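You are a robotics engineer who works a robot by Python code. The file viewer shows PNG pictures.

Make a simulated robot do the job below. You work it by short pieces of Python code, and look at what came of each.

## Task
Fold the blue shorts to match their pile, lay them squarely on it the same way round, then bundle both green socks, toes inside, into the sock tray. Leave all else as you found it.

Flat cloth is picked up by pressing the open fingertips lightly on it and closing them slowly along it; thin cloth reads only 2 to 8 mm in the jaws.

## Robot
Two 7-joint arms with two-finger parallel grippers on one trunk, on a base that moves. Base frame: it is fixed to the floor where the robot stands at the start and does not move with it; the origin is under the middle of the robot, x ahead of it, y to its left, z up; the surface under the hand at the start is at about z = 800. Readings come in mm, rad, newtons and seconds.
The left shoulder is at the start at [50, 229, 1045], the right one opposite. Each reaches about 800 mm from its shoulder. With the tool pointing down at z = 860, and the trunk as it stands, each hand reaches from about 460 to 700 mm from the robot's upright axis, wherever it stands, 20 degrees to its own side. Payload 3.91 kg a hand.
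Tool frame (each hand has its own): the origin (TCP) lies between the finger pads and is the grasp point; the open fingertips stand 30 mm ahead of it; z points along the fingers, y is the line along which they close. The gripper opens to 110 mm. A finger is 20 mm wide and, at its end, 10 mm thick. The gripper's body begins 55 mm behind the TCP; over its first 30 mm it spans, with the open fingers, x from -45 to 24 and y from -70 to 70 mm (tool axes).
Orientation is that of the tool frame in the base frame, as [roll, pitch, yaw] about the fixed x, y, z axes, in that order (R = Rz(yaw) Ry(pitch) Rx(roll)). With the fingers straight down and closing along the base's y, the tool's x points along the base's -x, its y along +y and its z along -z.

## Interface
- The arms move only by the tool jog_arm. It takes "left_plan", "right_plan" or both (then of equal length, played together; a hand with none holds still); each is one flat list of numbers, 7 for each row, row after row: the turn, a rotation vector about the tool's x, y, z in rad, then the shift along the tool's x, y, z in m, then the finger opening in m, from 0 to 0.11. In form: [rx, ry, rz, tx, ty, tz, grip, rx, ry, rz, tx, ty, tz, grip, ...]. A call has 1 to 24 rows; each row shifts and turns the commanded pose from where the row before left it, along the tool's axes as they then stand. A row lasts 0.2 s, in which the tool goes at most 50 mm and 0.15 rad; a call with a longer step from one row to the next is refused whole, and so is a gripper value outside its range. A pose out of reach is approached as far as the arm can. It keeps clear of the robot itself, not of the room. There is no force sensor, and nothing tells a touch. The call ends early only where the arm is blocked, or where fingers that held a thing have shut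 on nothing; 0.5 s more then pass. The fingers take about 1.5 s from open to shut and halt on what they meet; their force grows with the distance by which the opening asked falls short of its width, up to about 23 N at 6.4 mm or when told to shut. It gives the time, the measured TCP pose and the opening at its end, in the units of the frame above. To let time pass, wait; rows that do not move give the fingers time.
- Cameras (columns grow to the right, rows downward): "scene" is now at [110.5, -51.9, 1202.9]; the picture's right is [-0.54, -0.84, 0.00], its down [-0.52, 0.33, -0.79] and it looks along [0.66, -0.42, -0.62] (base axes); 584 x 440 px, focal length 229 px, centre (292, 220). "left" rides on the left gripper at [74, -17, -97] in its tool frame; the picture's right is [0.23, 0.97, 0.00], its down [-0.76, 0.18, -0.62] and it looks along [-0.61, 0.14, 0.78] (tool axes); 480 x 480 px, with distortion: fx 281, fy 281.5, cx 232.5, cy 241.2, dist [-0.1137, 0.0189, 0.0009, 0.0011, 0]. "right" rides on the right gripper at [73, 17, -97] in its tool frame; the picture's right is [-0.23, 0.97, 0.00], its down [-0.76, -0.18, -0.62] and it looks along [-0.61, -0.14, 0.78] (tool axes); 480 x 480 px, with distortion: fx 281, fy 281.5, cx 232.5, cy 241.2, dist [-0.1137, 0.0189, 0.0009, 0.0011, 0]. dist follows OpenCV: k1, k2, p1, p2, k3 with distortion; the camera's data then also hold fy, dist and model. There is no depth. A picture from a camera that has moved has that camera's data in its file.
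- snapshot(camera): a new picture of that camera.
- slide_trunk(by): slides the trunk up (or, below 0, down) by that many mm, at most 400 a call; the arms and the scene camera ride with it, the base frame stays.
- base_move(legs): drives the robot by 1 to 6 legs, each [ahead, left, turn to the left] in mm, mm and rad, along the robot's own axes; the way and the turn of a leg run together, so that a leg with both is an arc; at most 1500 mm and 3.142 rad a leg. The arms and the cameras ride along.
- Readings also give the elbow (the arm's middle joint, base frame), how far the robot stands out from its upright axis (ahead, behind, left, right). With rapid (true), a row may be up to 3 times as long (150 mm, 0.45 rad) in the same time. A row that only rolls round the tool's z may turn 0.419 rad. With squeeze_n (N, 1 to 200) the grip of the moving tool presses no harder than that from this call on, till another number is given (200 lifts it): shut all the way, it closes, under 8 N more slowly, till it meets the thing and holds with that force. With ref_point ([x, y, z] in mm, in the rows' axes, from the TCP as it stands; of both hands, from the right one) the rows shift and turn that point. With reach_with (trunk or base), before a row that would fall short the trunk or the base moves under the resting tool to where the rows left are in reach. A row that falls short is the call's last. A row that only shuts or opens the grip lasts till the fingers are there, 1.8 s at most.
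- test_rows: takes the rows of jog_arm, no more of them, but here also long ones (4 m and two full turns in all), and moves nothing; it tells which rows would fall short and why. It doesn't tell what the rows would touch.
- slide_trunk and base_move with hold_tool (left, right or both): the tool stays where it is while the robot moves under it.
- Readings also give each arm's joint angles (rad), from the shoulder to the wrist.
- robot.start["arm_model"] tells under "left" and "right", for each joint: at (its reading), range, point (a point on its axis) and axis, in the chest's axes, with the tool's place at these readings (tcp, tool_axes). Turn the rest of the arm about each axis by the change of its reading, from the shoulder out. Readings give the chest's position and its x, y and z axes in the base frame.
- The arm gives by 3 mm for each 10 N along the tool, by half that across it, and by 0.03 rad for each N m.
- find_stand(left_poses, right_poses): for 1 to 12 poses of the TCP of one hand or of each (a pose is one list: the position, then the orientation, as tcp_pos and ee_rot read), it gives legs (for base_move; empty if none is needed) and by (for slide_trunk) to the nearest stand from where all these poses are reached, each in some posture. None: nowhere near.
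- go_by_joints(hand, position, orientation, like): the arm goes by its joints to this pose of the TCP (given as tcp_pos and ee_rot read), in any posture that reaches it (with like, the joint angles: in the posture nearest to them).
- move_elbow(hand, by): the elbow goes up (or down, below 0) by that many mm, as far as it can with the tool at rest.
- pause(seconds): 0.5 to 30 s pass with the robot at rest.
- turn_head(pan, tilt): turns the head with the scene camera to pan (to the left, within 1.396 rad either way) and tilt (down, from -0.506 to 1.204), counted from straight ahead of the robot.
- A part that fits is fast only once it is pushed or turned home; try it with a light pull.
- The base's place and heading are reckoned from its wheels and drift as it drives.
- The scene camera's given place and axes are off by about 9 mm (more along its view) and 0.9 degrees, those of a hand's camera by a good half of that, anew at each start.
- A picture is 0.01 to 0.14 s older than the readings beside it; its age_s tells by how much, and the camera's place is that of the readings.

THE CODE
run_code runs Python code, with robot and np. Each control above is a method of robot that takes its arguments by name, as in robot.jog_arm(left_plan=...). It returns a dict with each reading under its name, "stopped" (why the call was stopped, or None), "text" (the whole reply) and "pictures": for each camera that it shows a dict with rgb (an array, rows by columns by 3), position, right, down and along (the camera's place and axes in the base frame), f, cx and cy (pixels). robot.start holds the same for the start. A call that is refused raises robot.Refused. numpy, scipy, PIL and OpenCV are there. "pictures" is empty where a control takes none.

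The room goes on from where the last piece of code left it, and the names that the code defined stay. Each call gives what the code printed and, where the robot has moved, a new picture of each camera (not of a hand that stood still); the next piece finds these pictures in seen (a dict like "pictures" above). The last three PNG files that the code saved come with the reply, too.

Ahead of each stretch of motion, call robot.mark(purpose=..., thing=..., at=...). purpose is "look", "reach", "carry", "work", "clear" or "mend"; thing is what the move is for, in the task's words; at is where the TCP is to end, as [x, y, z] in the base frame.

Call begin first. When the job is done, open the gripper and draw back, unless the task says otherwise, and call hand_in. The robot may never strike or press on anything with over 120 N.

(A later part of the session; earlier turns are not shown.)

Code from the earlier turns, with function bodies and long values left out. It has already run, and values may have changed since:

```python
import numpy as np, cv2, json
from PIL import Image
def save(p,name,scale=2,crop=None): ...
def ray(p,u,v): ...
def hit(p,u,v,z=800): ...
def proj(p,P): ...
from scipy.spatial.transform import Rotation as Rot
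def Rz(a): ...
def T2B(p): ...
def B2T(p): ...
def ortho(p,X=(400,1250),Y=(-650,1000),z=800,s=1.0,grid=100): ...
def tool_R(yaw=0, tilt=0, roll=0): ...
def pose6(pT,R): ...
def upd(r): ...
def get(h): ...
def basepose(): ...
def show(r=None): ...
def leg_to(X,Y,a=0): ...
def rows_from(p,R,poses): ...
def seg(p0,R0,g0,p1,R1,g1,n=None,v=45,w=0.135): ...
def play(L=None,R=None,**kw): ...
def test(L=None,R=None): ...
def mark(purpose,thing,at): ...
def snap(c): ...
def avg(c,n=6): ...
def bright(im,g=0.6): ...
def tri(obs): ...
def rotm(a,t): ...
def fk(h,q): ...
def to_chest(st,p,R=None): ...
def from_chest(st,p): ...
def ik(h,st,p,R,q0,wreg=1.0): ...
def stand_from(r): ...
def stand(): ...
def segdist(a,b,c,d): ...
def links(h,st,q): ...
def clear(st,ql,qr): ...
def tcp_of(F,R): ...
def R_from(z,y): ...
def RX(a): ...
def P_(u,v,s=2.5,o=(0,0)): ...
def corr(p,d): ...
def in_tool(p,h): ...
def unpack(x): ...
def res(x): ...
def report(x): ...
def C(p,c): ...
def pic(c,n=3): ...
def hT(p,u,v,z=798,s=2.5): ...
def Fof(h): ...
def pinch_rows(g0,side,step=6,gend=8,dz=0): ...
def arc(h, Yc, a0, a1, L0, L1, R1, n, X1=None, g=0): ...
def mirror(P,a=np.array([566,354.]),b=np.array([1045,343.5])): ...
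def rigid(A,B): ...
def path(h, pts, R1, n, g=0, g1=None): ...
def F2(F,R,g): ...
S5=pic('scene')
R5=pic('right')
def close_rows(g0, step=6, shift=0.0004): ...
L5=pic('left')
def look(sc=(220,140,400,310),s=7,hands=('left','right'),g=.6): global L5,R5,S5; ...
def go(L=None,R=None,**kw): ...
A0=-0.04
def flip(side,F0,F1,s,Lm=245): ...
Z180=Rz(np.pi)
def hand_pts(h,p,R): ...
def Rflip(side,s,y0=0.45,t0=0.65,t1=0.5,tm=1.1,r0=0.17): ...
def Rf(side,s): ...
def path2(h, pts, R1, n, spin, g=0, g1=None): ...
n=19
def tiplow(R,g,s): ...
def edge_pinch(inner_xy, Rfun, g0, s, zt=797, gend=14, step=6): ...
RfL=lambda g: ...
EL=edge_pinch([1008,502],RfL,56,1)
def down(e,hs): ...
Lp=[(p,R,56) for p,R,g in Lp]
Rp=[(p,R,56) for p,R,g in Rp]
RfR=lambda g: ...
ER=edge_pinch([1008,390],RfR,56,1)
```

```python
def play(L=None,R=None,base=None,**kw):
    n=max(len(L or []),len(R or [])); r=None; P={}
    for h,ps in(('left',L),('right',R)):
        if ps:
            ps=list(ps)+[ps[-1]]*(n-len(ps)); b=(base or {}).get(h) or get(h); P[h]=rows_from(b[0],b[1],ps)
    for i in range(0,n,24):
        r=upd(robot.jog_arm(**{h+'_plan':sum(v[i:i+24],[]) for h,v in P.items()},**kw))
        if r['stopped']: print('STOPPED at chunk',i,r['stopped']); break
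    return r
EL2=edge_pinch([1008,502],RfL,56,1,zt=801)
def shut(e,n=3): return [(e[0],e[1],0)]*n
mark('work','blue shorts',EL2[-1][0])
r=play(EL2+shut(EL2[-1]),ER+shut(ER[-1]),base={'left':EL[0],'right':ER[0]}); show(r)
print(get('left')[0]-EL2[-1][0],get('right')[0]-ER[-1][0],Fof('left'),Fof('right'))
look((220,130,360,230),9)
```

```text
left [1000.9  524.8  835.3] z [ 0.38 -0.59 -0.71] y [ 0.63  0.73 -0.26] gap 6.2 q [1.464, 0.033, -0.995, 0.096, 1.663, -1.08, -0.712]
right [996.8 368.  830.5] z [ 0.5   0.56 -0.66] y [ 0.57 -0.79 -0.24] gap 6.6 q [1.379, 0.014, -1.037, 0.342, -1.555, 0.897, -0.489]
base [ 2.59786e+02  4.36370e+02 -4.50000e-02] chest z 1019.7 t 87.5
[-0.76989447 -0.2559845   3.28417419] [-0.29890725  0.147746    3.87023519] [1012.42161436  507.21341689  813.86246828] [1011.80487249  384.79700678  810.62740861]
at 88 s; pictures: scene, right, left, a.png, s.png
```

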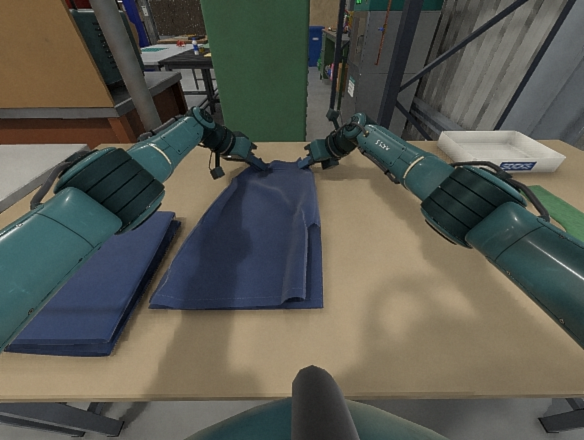

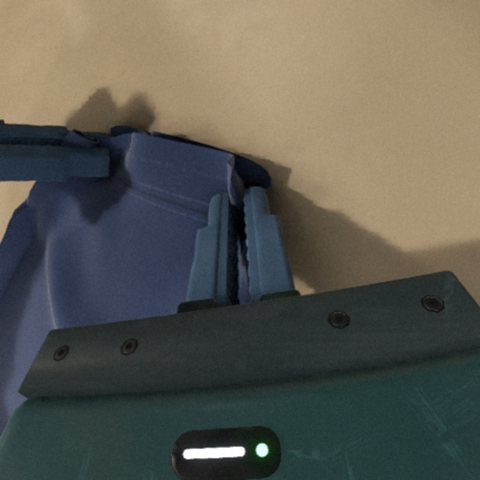

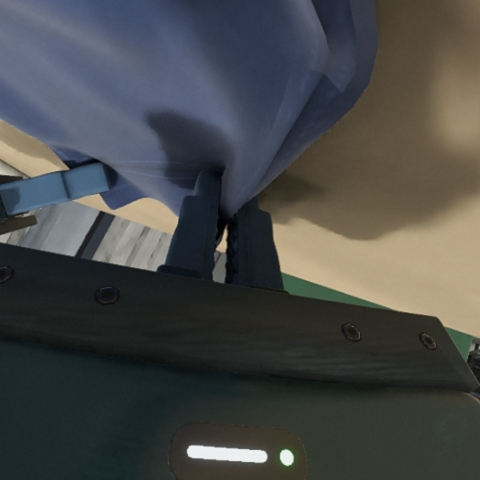

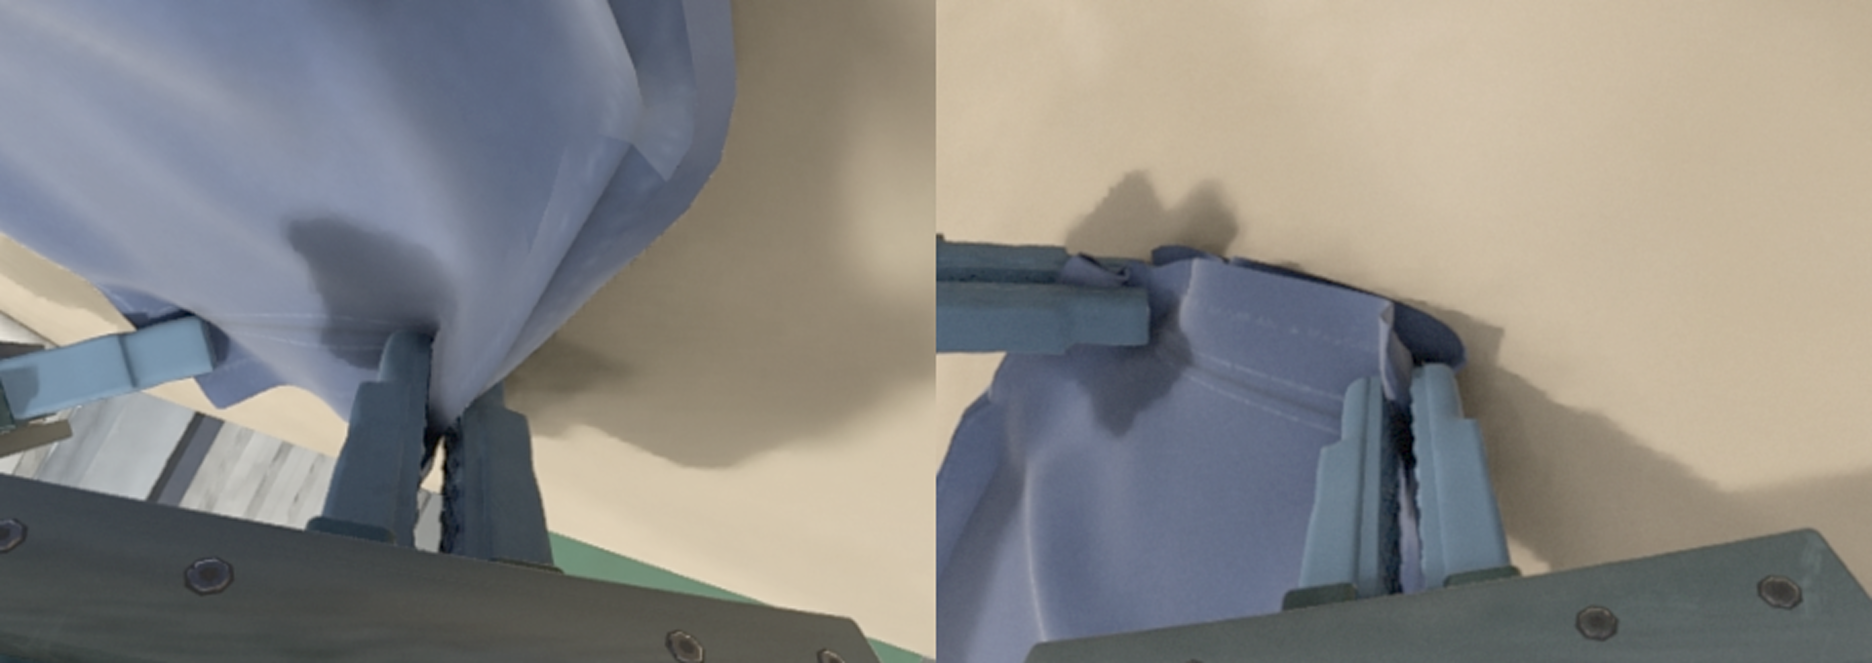

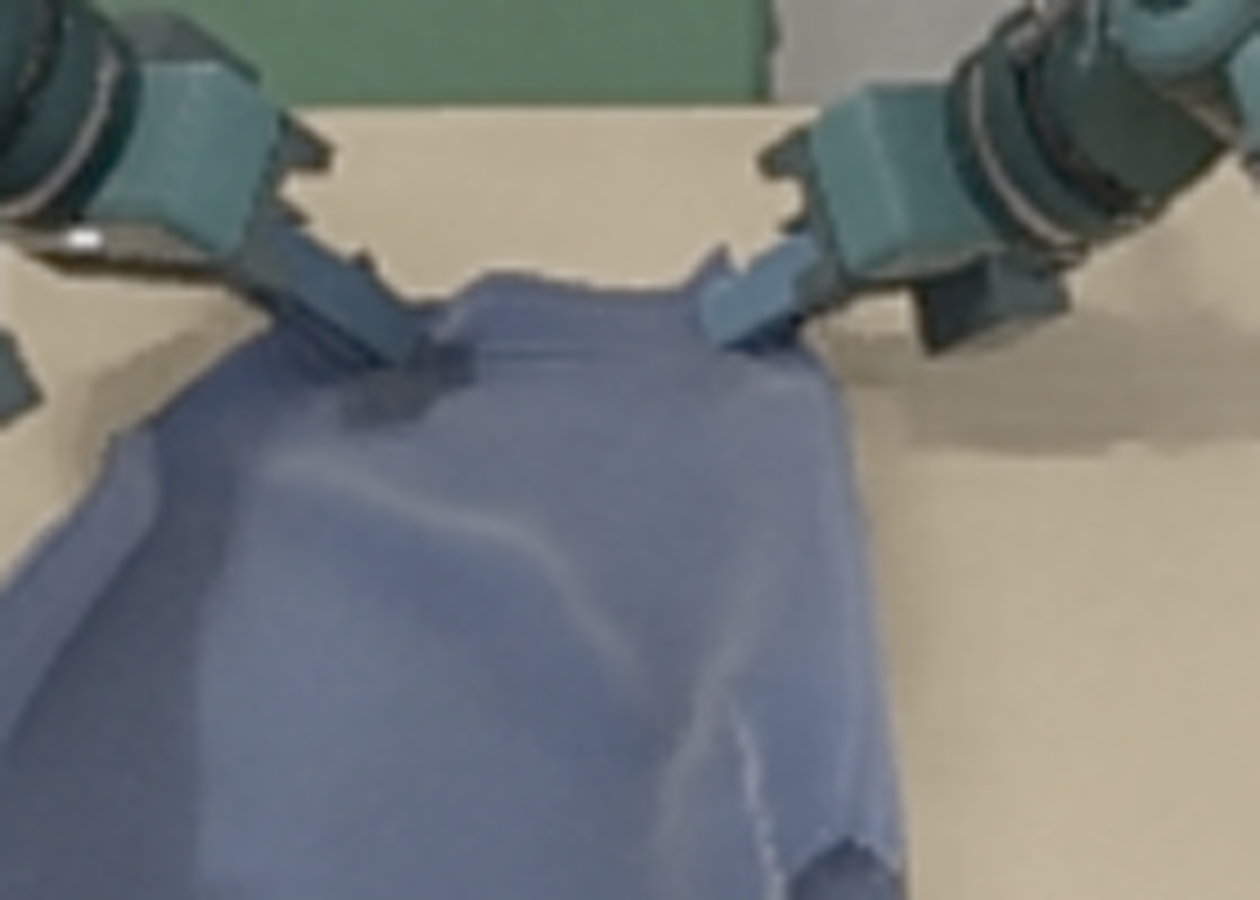

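```python
cmdL,cmdR=EL2[-1],ER[-1]
FL0=np.array([1012.5,507,812.]); FR0=np.array([1012,385,809.]); FL1=np.array([529,527,822.]); FR1=np.array([520,405,822.])
def flipR(side,s,R0):
    d=Rot.from_matrix(Rf(side,0).T@R0).as_rotvec(); return Rf(side,s)@Rot.from_rotvec(d*max(0,1-s/0.35)).as_matrix()
def flipP(side,ss,Lm=232):
    F0,F1,R0=(FL0,FL1,cmdL[1]) if side>0 else (FR0,FR1,cmdR[1])
    return [F2(flip(side,F0,F1,s,Lm)+np.array([-14*np.sin(np.pi*min(s/0.3,1)),0,0]),flipR(side,s,R0),0) for s in ss]
ss=np.linspace(0,0.14,6)[1:]
Lp,Rp=flipP(1,ss),flipP(-1,ss)
print(test(Lp,Rp))
mark('work','blue shorts',tcp_of(FL1,Rf(1,1)))
r=play(Lp,Rp,base={'left':cmdL,'right':cmdR}); show(r); print(Fof('left'),Fof('right'))
look((200,90,380,250),7)
```

```text
every row is in reach
left [963.9 527.6 928.6] z [ 0.34 -0.71 -0.62] y [ 0.83  0.54 -0.15] gap 5.3 q [1.414, 0.37, -1.011, 0.789, 1.73, -1.15, -0.621]
right [962.4 365.2 926.7] z [ 0.43  0.69 -0.57] y [ 0.78 -0.61 -0.15] gap 6.1 q [1.389, 0.237, -0.99, 0.778, -1.496, 1.031, -0.546]
base [ 2.59786e+02  4.36370e+02 -4.50000e-02] chest z 1020.5 t 89.1
[974.1711482  506.4774269  909.99114777] [975.39019157 386.07602904 909.48867616]
at 89 s; pictures: scene, right, left, a.png, s.png
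```

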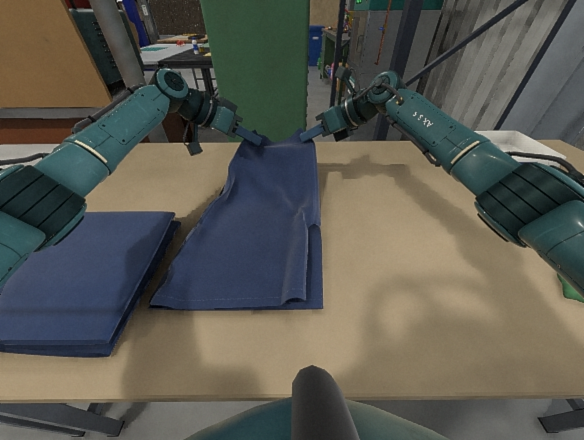

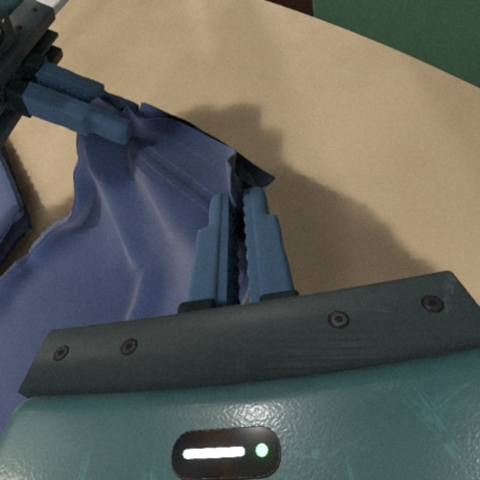

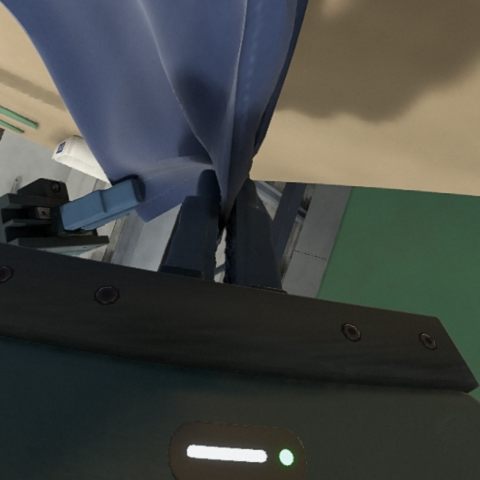

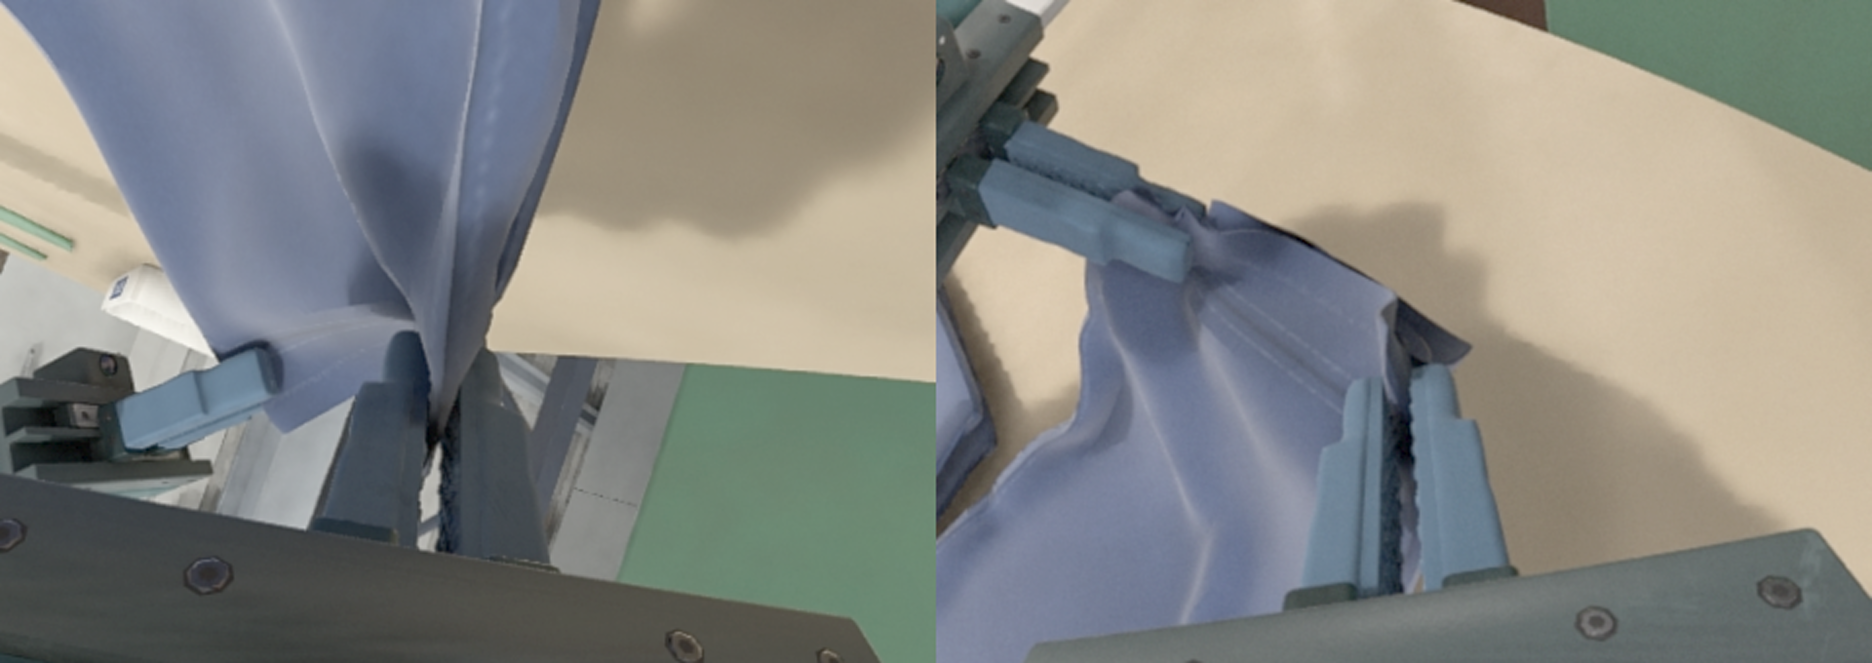

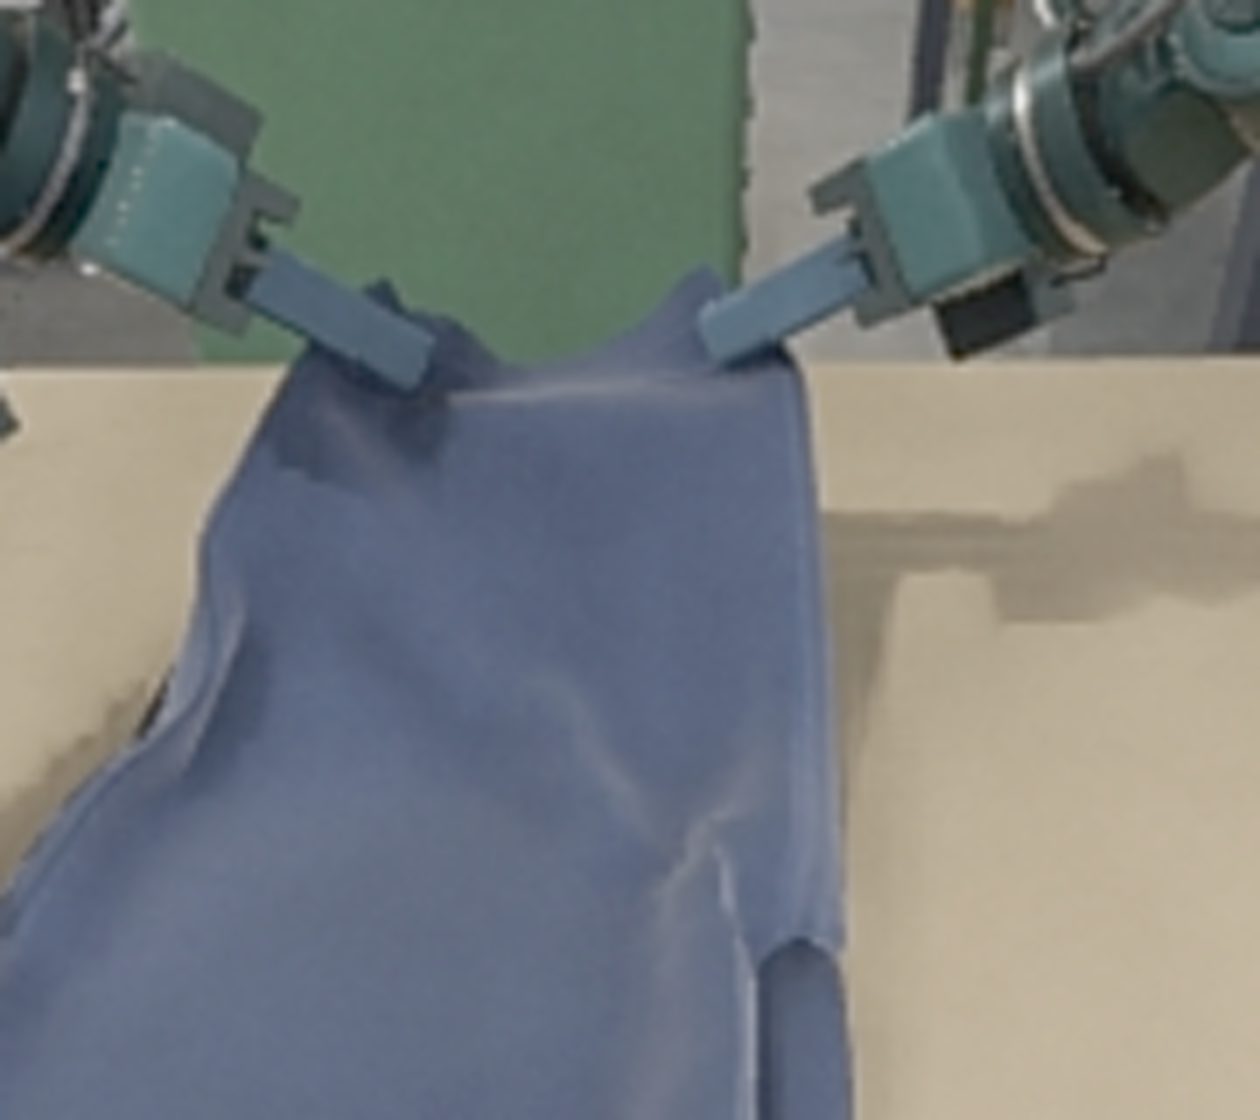

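```python
ss=np.linspace(0.14,0.92,25)[1:]
Lp,Rp=flipP(1,ss),flipP(-1,ss)
for a,b in list(zip(Lp,Rp))[::4]+[(Lp[-1],Rp[-1])]:
    A=hand_pts('left',*a[:2]);B=hand_pts('right',*b[:2]); print(round(np.linalg.norm(A[:,None]-B[None],axis=2).min()),end=' ')
r=go(Lp,Rp)
look((130,130,430,400),4.5)
Image.fromarray(np.hstack([bright(ortho(p,X=(440,900),Y=(280,720),s=1.45,grid=50,z=808),.6) for p in (S5,L5,R5)])).save('o.png')
```

```text
147 187 226 224 173 112 68 left [548.8 539.4 905.4] z [-0.4  -0.47 -0.79] y [ 0.63 -0.76  0.14] gap 5.4 q [1.044, 0.848, -0.833, 2.215, 2.032, -1.625, -1.093]
right [538.3 389.5 904.9] z [-0.37  0.49 -0.79] y [0.67 0.73 0.14] gap 5.4 q [1.119, 0.588, -0.949, 2.162, -1.229, 1.58, -0.941]
base [ 2.59786e+02  4.36370e+02 -4.50000e-02] chest z 1020.9 t 94.5
F [536.7 525.3 881.8] [527.1 404.3 881.3]
at 95 s; pictures: scene, right, left, a.png, s.png, o.png
```

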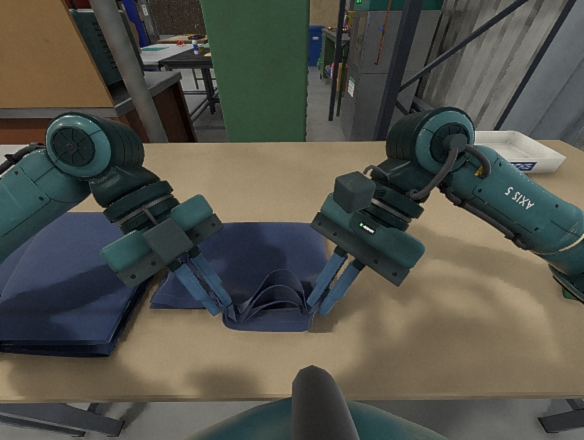

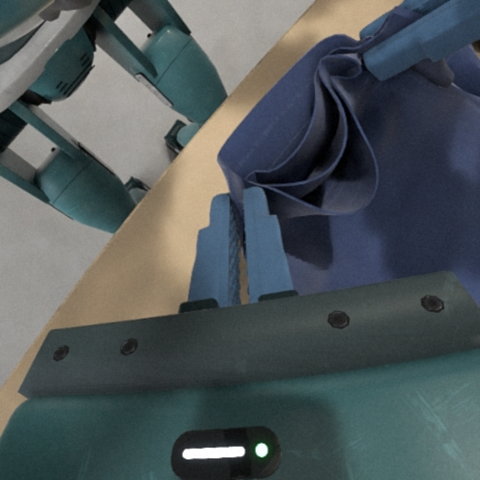

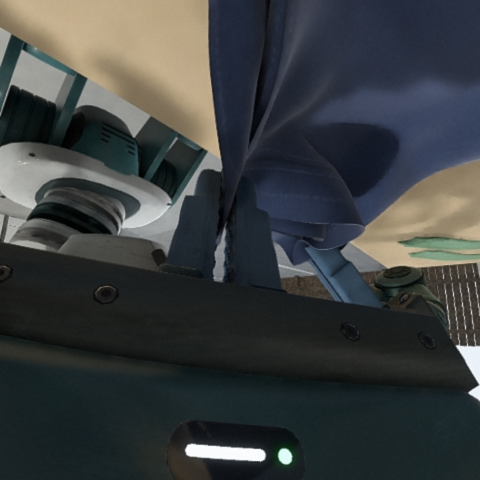

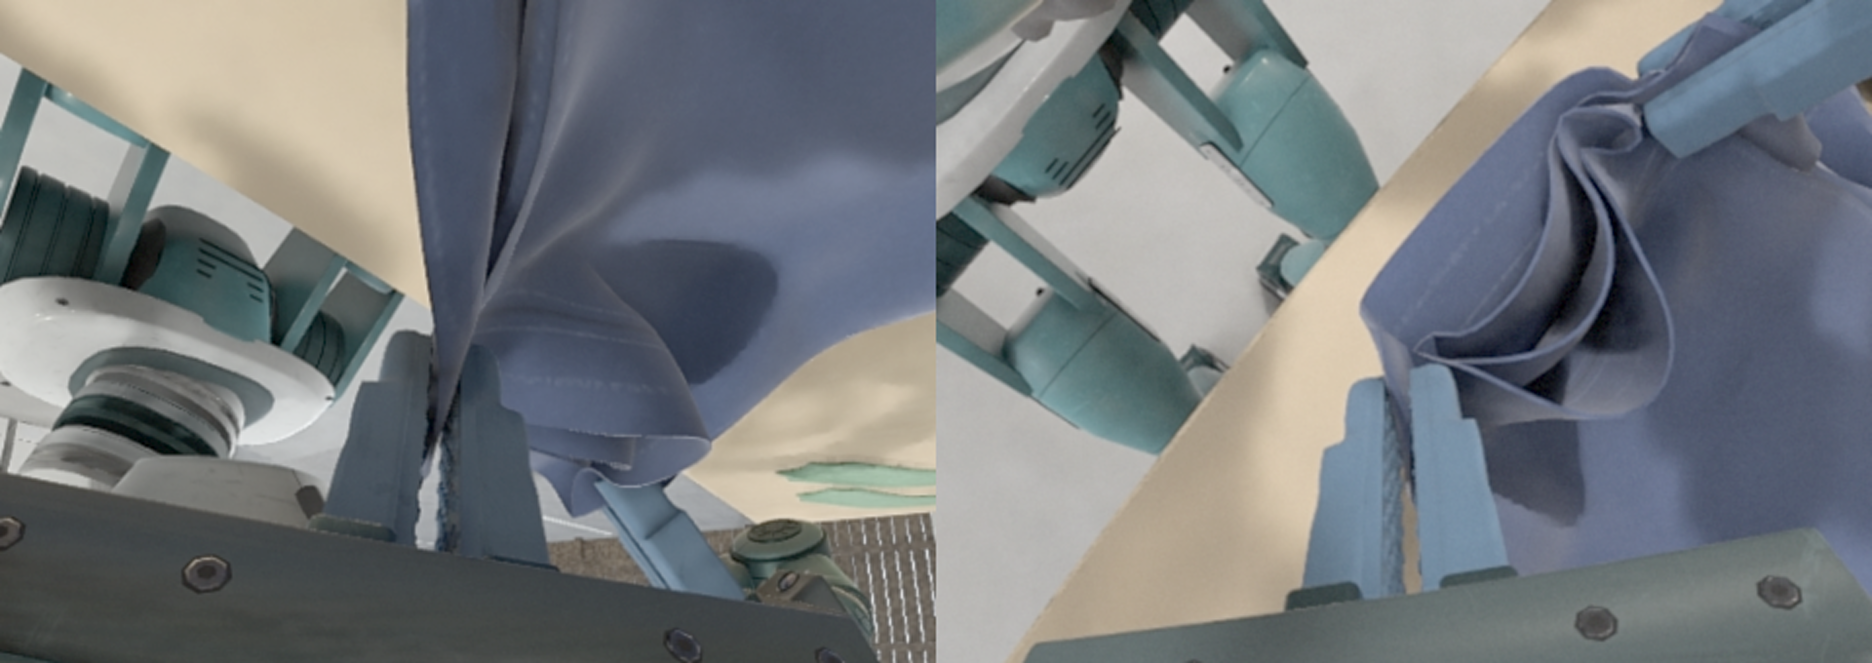

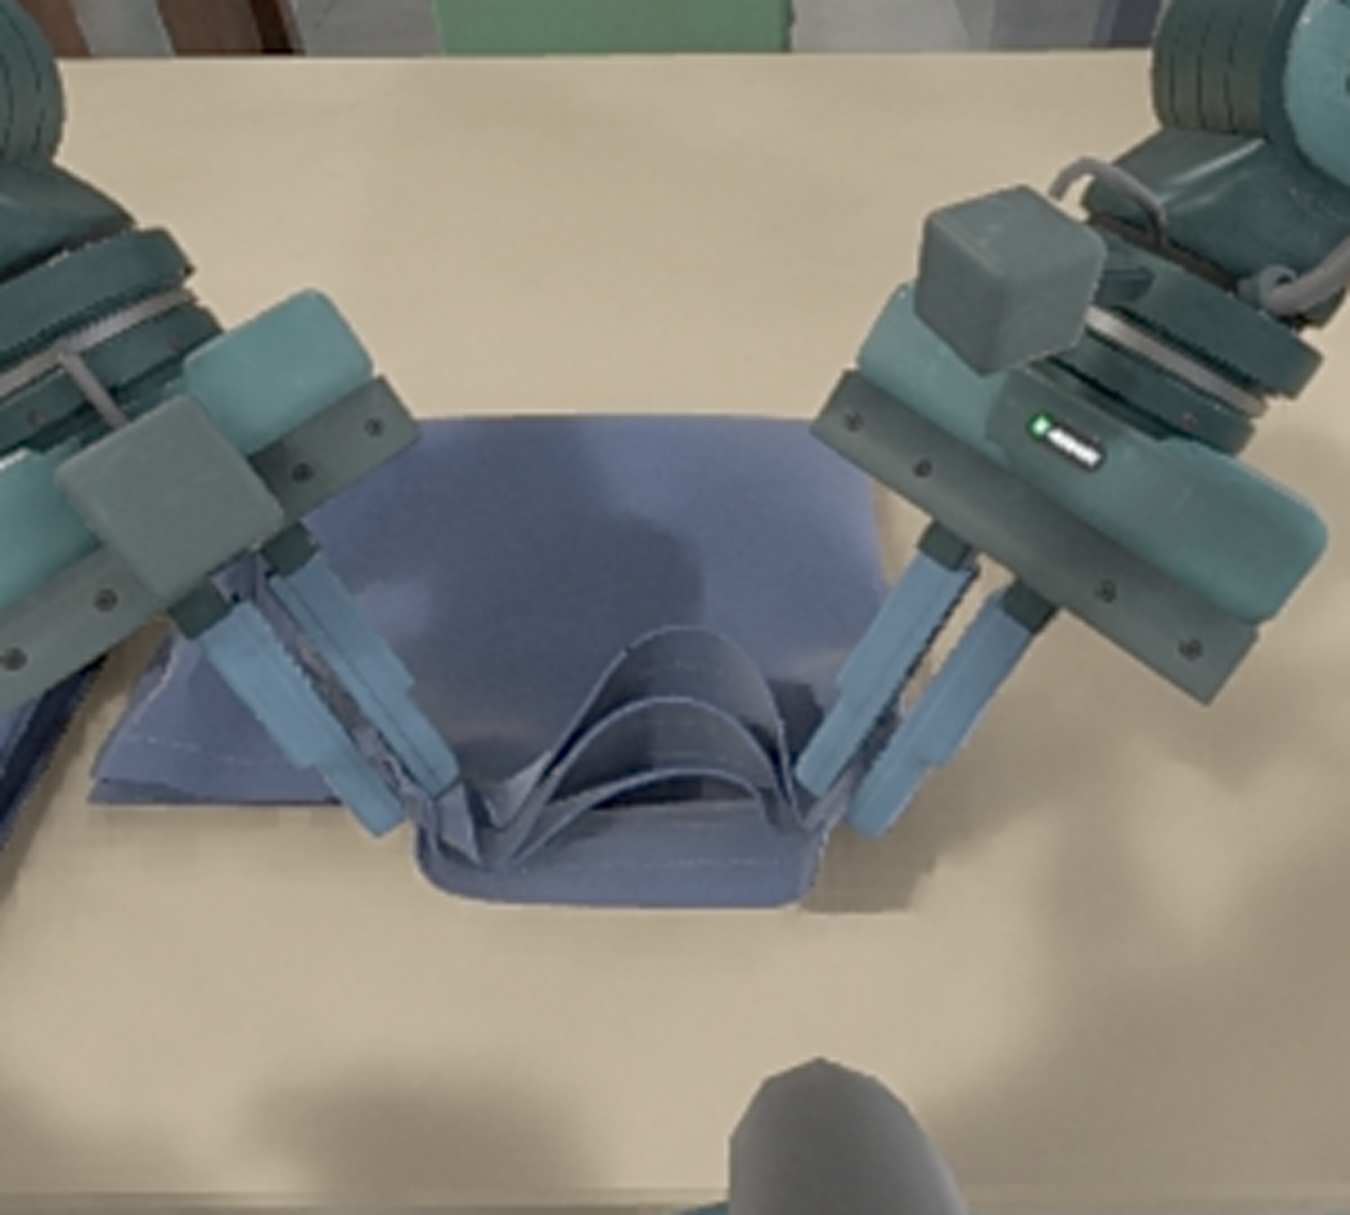

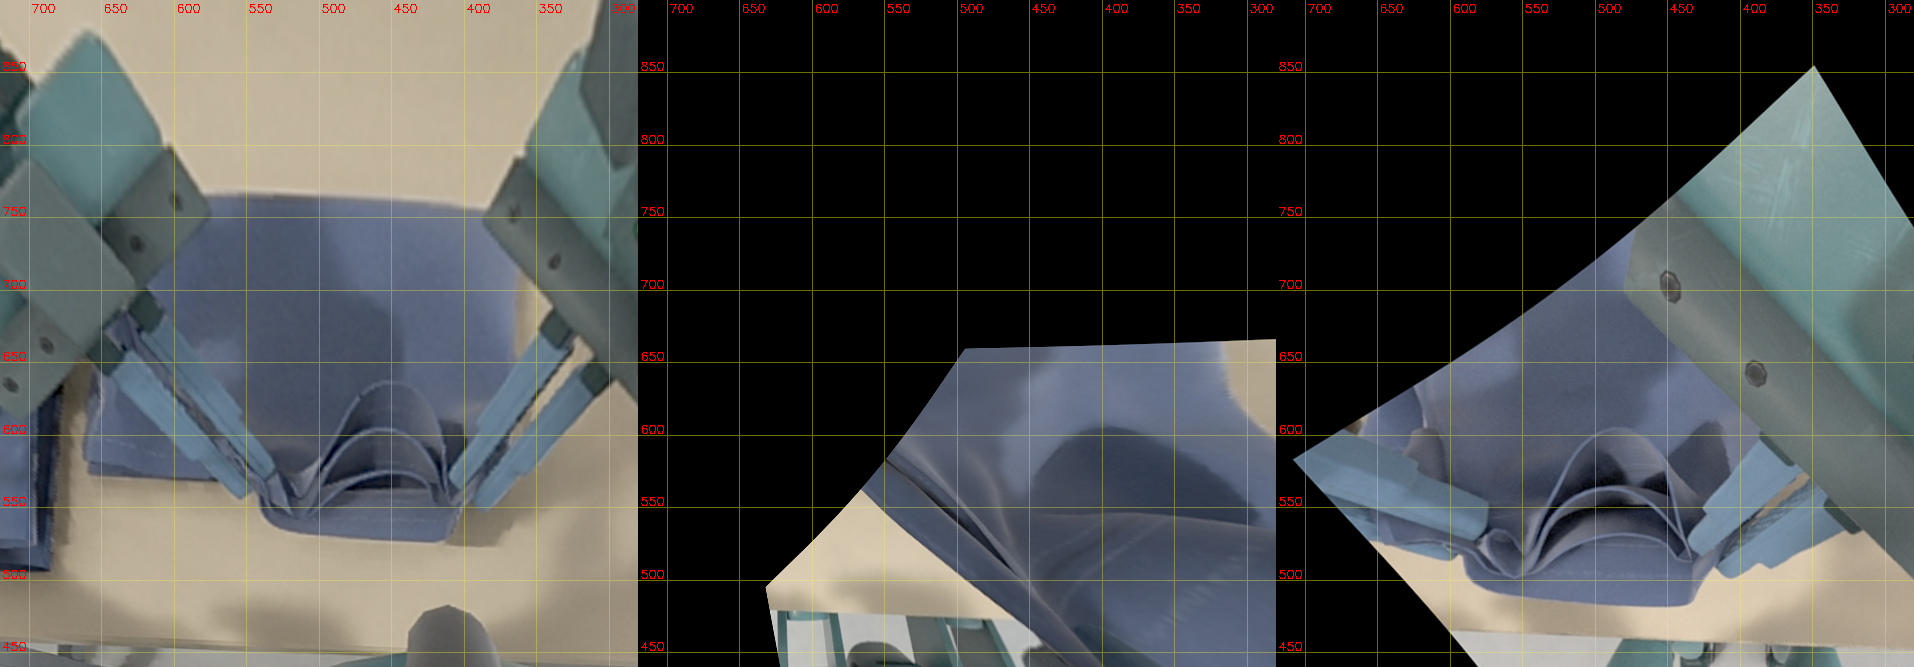

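```python
RlZ,RrZ=Rf(1,1),Rf(-1,1)
FLz=np.array([518,530,814.]); FRz=np.array([510,402,814.])
Lp=path('left',[[522,528,845],FLz],RlZ,6); Rp=path('right',[[513,403,845],FRz],RrZ,6)
def out(F,R,sg):
    return [F2(F,R,0),F2(F+[0,3*sg,1],R,16),F2(F+[-2,10*sg,1],R,22),F2(F+[-6,22*sg,0],R,22),F2(F+[-10,36*sg,0],R,22),F2(F+[-12,50*sg,3],R,22),F2(F+[-10,60*sg,25],R,22),F2(F+[5,70*sg,60],R,22)]
Lp+=out(FLz,RlZ,1); Rp+=out(FRz,RrZ,-1)
for a,b in list(zip(Lp,Rp))[4:]:
    A=hand_pts('left',*a[:2]);B=hand_pts('right',*b[:2]); print(round(np.linalg.norm(A[:,None]-B[None],axis=2).min()),round(A[:,2].min()),round(B[:,2].min()),end=' | ')
mark('work','blue shorts',Lp[5][0])
r=go(Lp,Rp)
look((130,130,430,400),4.5)
Image.fromarray(np.hstack([bright(ortho(p,X=(440,900),Y=(280,720),s=1.45,grid=50,z=808),.6) for p in (S5,L5,R5)])).save('o.png')
```

```text
48 868 865 | 45 859 856 | 45 859 856 | 51 860 857 | 64 860 857 | 88 859 856 | 115 859 856 | 143 862 859 | 163 884 881 | 183 919 916 | left [534.2 611.6 899.8] z [-0.37 -0.34 -0.87] y [ 0.47 -0.87  0.14] gap 22.2 q [1.035, 1.07, -0.787, 2.297, 2.075, -1.742, -1.368]
right [526.  320.3 900.5] z [-0.35  0.36 -0.87] y [0.51 0.85 0.14] gap 22.6 q [1.136, 0.766, -0.915, 2.255, -1.164, 1.719, -1.166]
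base [ 2.59786e+02  4.36370e+02 -4.50000e-02] chest z 1020.8 t 97.8
F [523.2 601.4 873.8] [515.5 330.9 874.5]
at 98 s; pictures: scene, right, left, a.png, s.png, o.png
```

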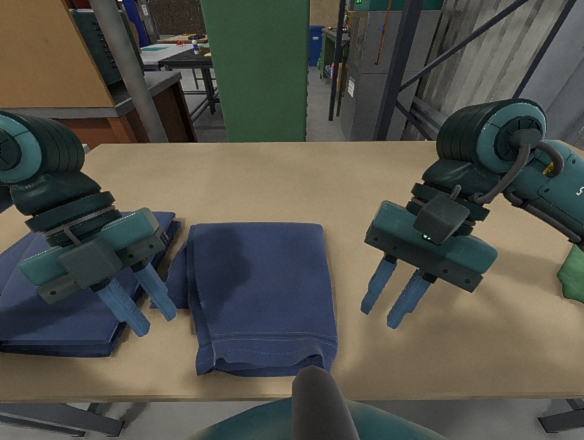

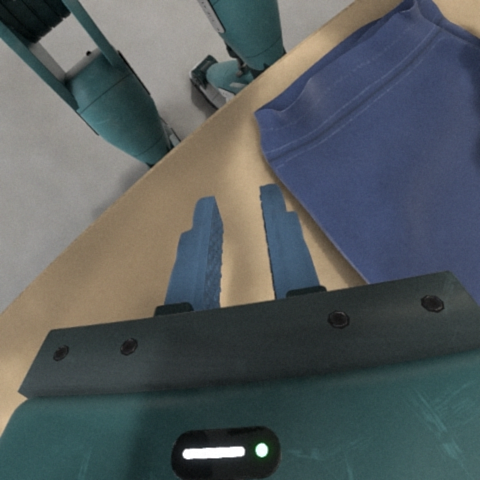

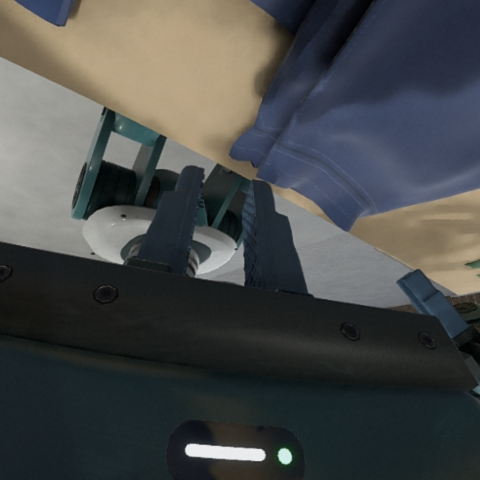

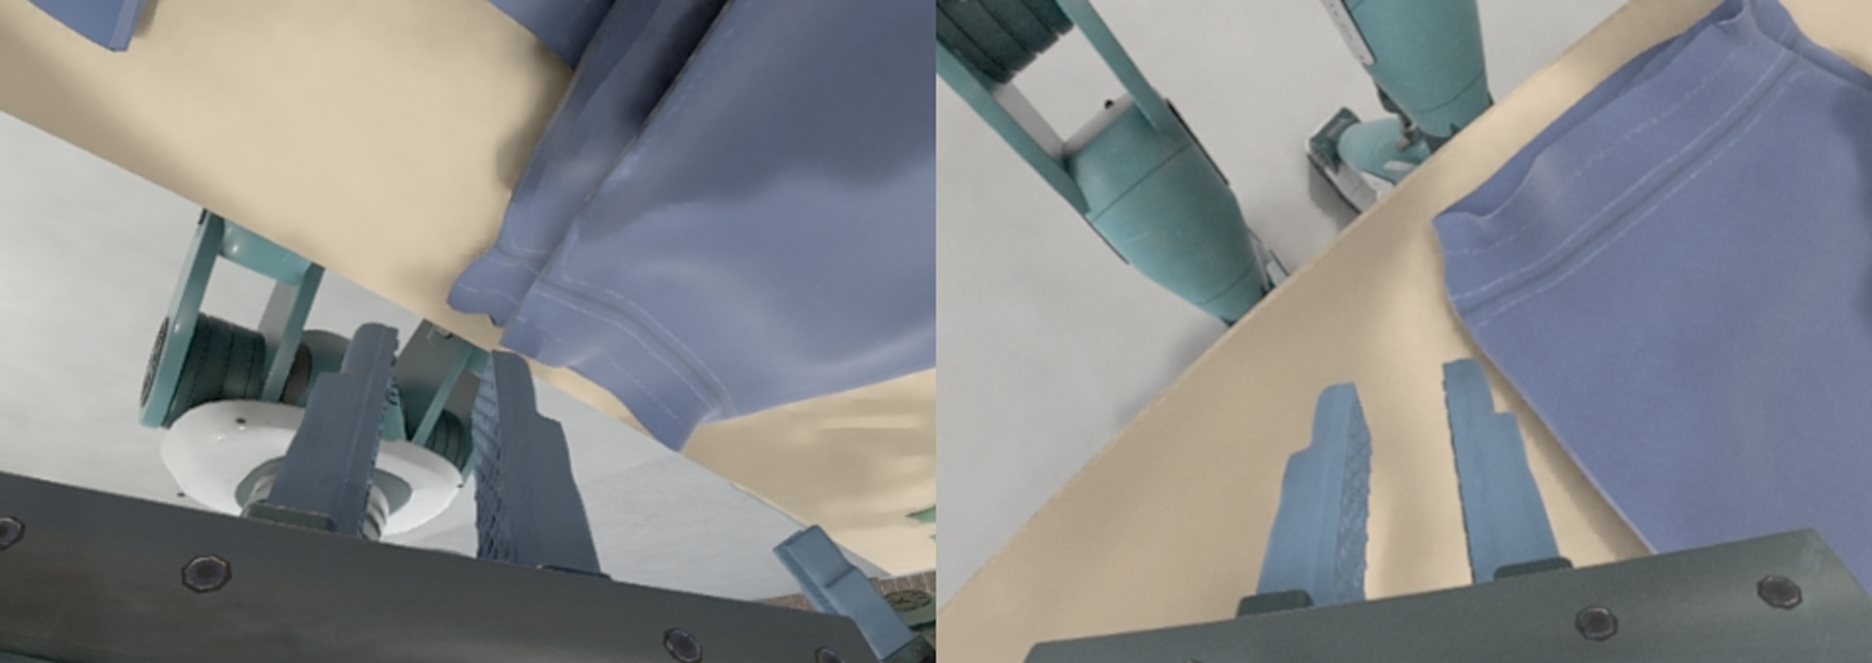

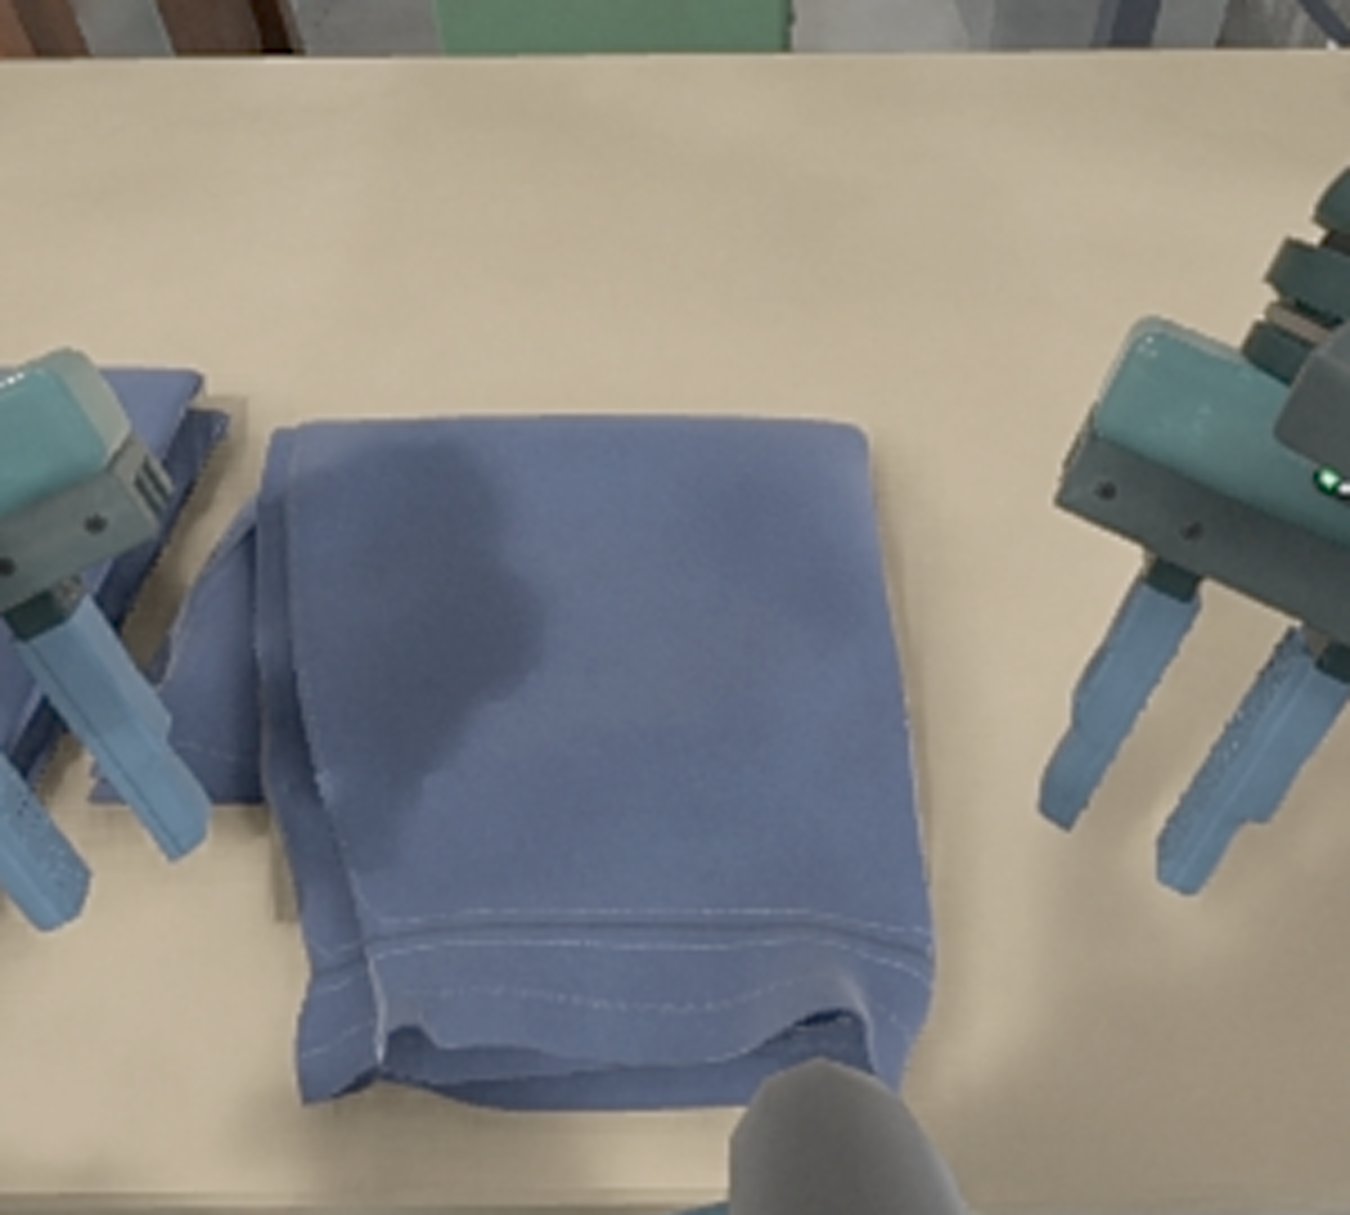

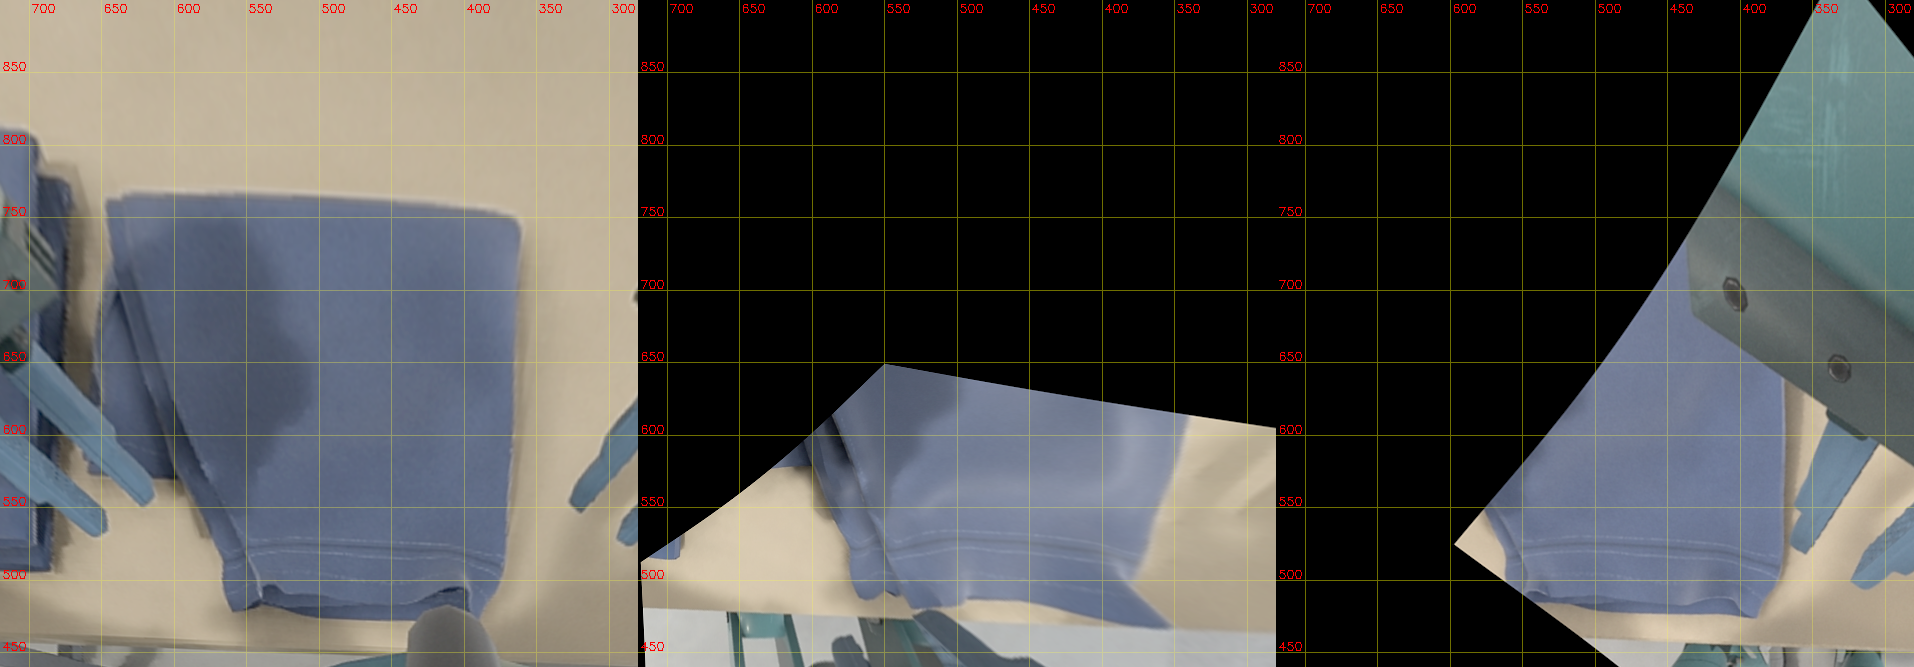

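```python
A1=-0.055
def RY(a): return Rot.from_euler('y',a).as_matrix()
def Rg(side,lean=0.45,pitch=0.0,a=A1):
    # closing along X (tool +y = far side); fingers lean inward; pitch>0 points the fingers toward the robot (far finger lower)
    return Rz(a)@RY(pitch)@RX(-side*lean)@tool_R(-np.pi/2,0)
print(Rg(1,.45,.2).round(2))
n=10
Lp=path('left',[[640,612,890],[745,612,872]],Rg(1,.45,.15),n,g=64); Rp=path('right',[[630,365,890],[733,392,872]],Rg(-1,.45,.15),n,g=64)
mark('reach','blue shorts',Lp[-1][0])
r=go(Lp,Rp)
look((100,130,430,400),4.2)
Image.fromarray(np.hstack([bright(ortho(p,X=(600,850),Y=(300,720),s=2,grid=20,z=812),.6) for p in (L5,R5)])).save('o.png')
```

```text
[[-0.04  0.98 -0.2 ]
 [ 0.9  -0.05 -0.42]
 [-0.43 -0.2  -0.88]]
left [749.8 624.7 899.1] z [-0.16 -0.42 -0.89] y [ 0.99 -0.06 -0.15] gap 63.7 q [1.267, 0.801, -0.962, 1.55, 1.789, -1.763, -0.784]
right [736.4 379.2 897.8] z [-0.11  0.44 -0.89] y [ 0.99 -0.05 -0.15] gap 63.8 q [1.346, 0.45, -1.091, 1.532, -1.445, 1.613, -0.461]
base [ 2.59786e+02  4.36370e+02 -4.50000e-02] chest z 1019.8 t 100.3
F [745.1 612.  872.4] [733.  392.4 871.1]
at 100 s; pictures: scene, right, left, a.png, s.png, o.png
```

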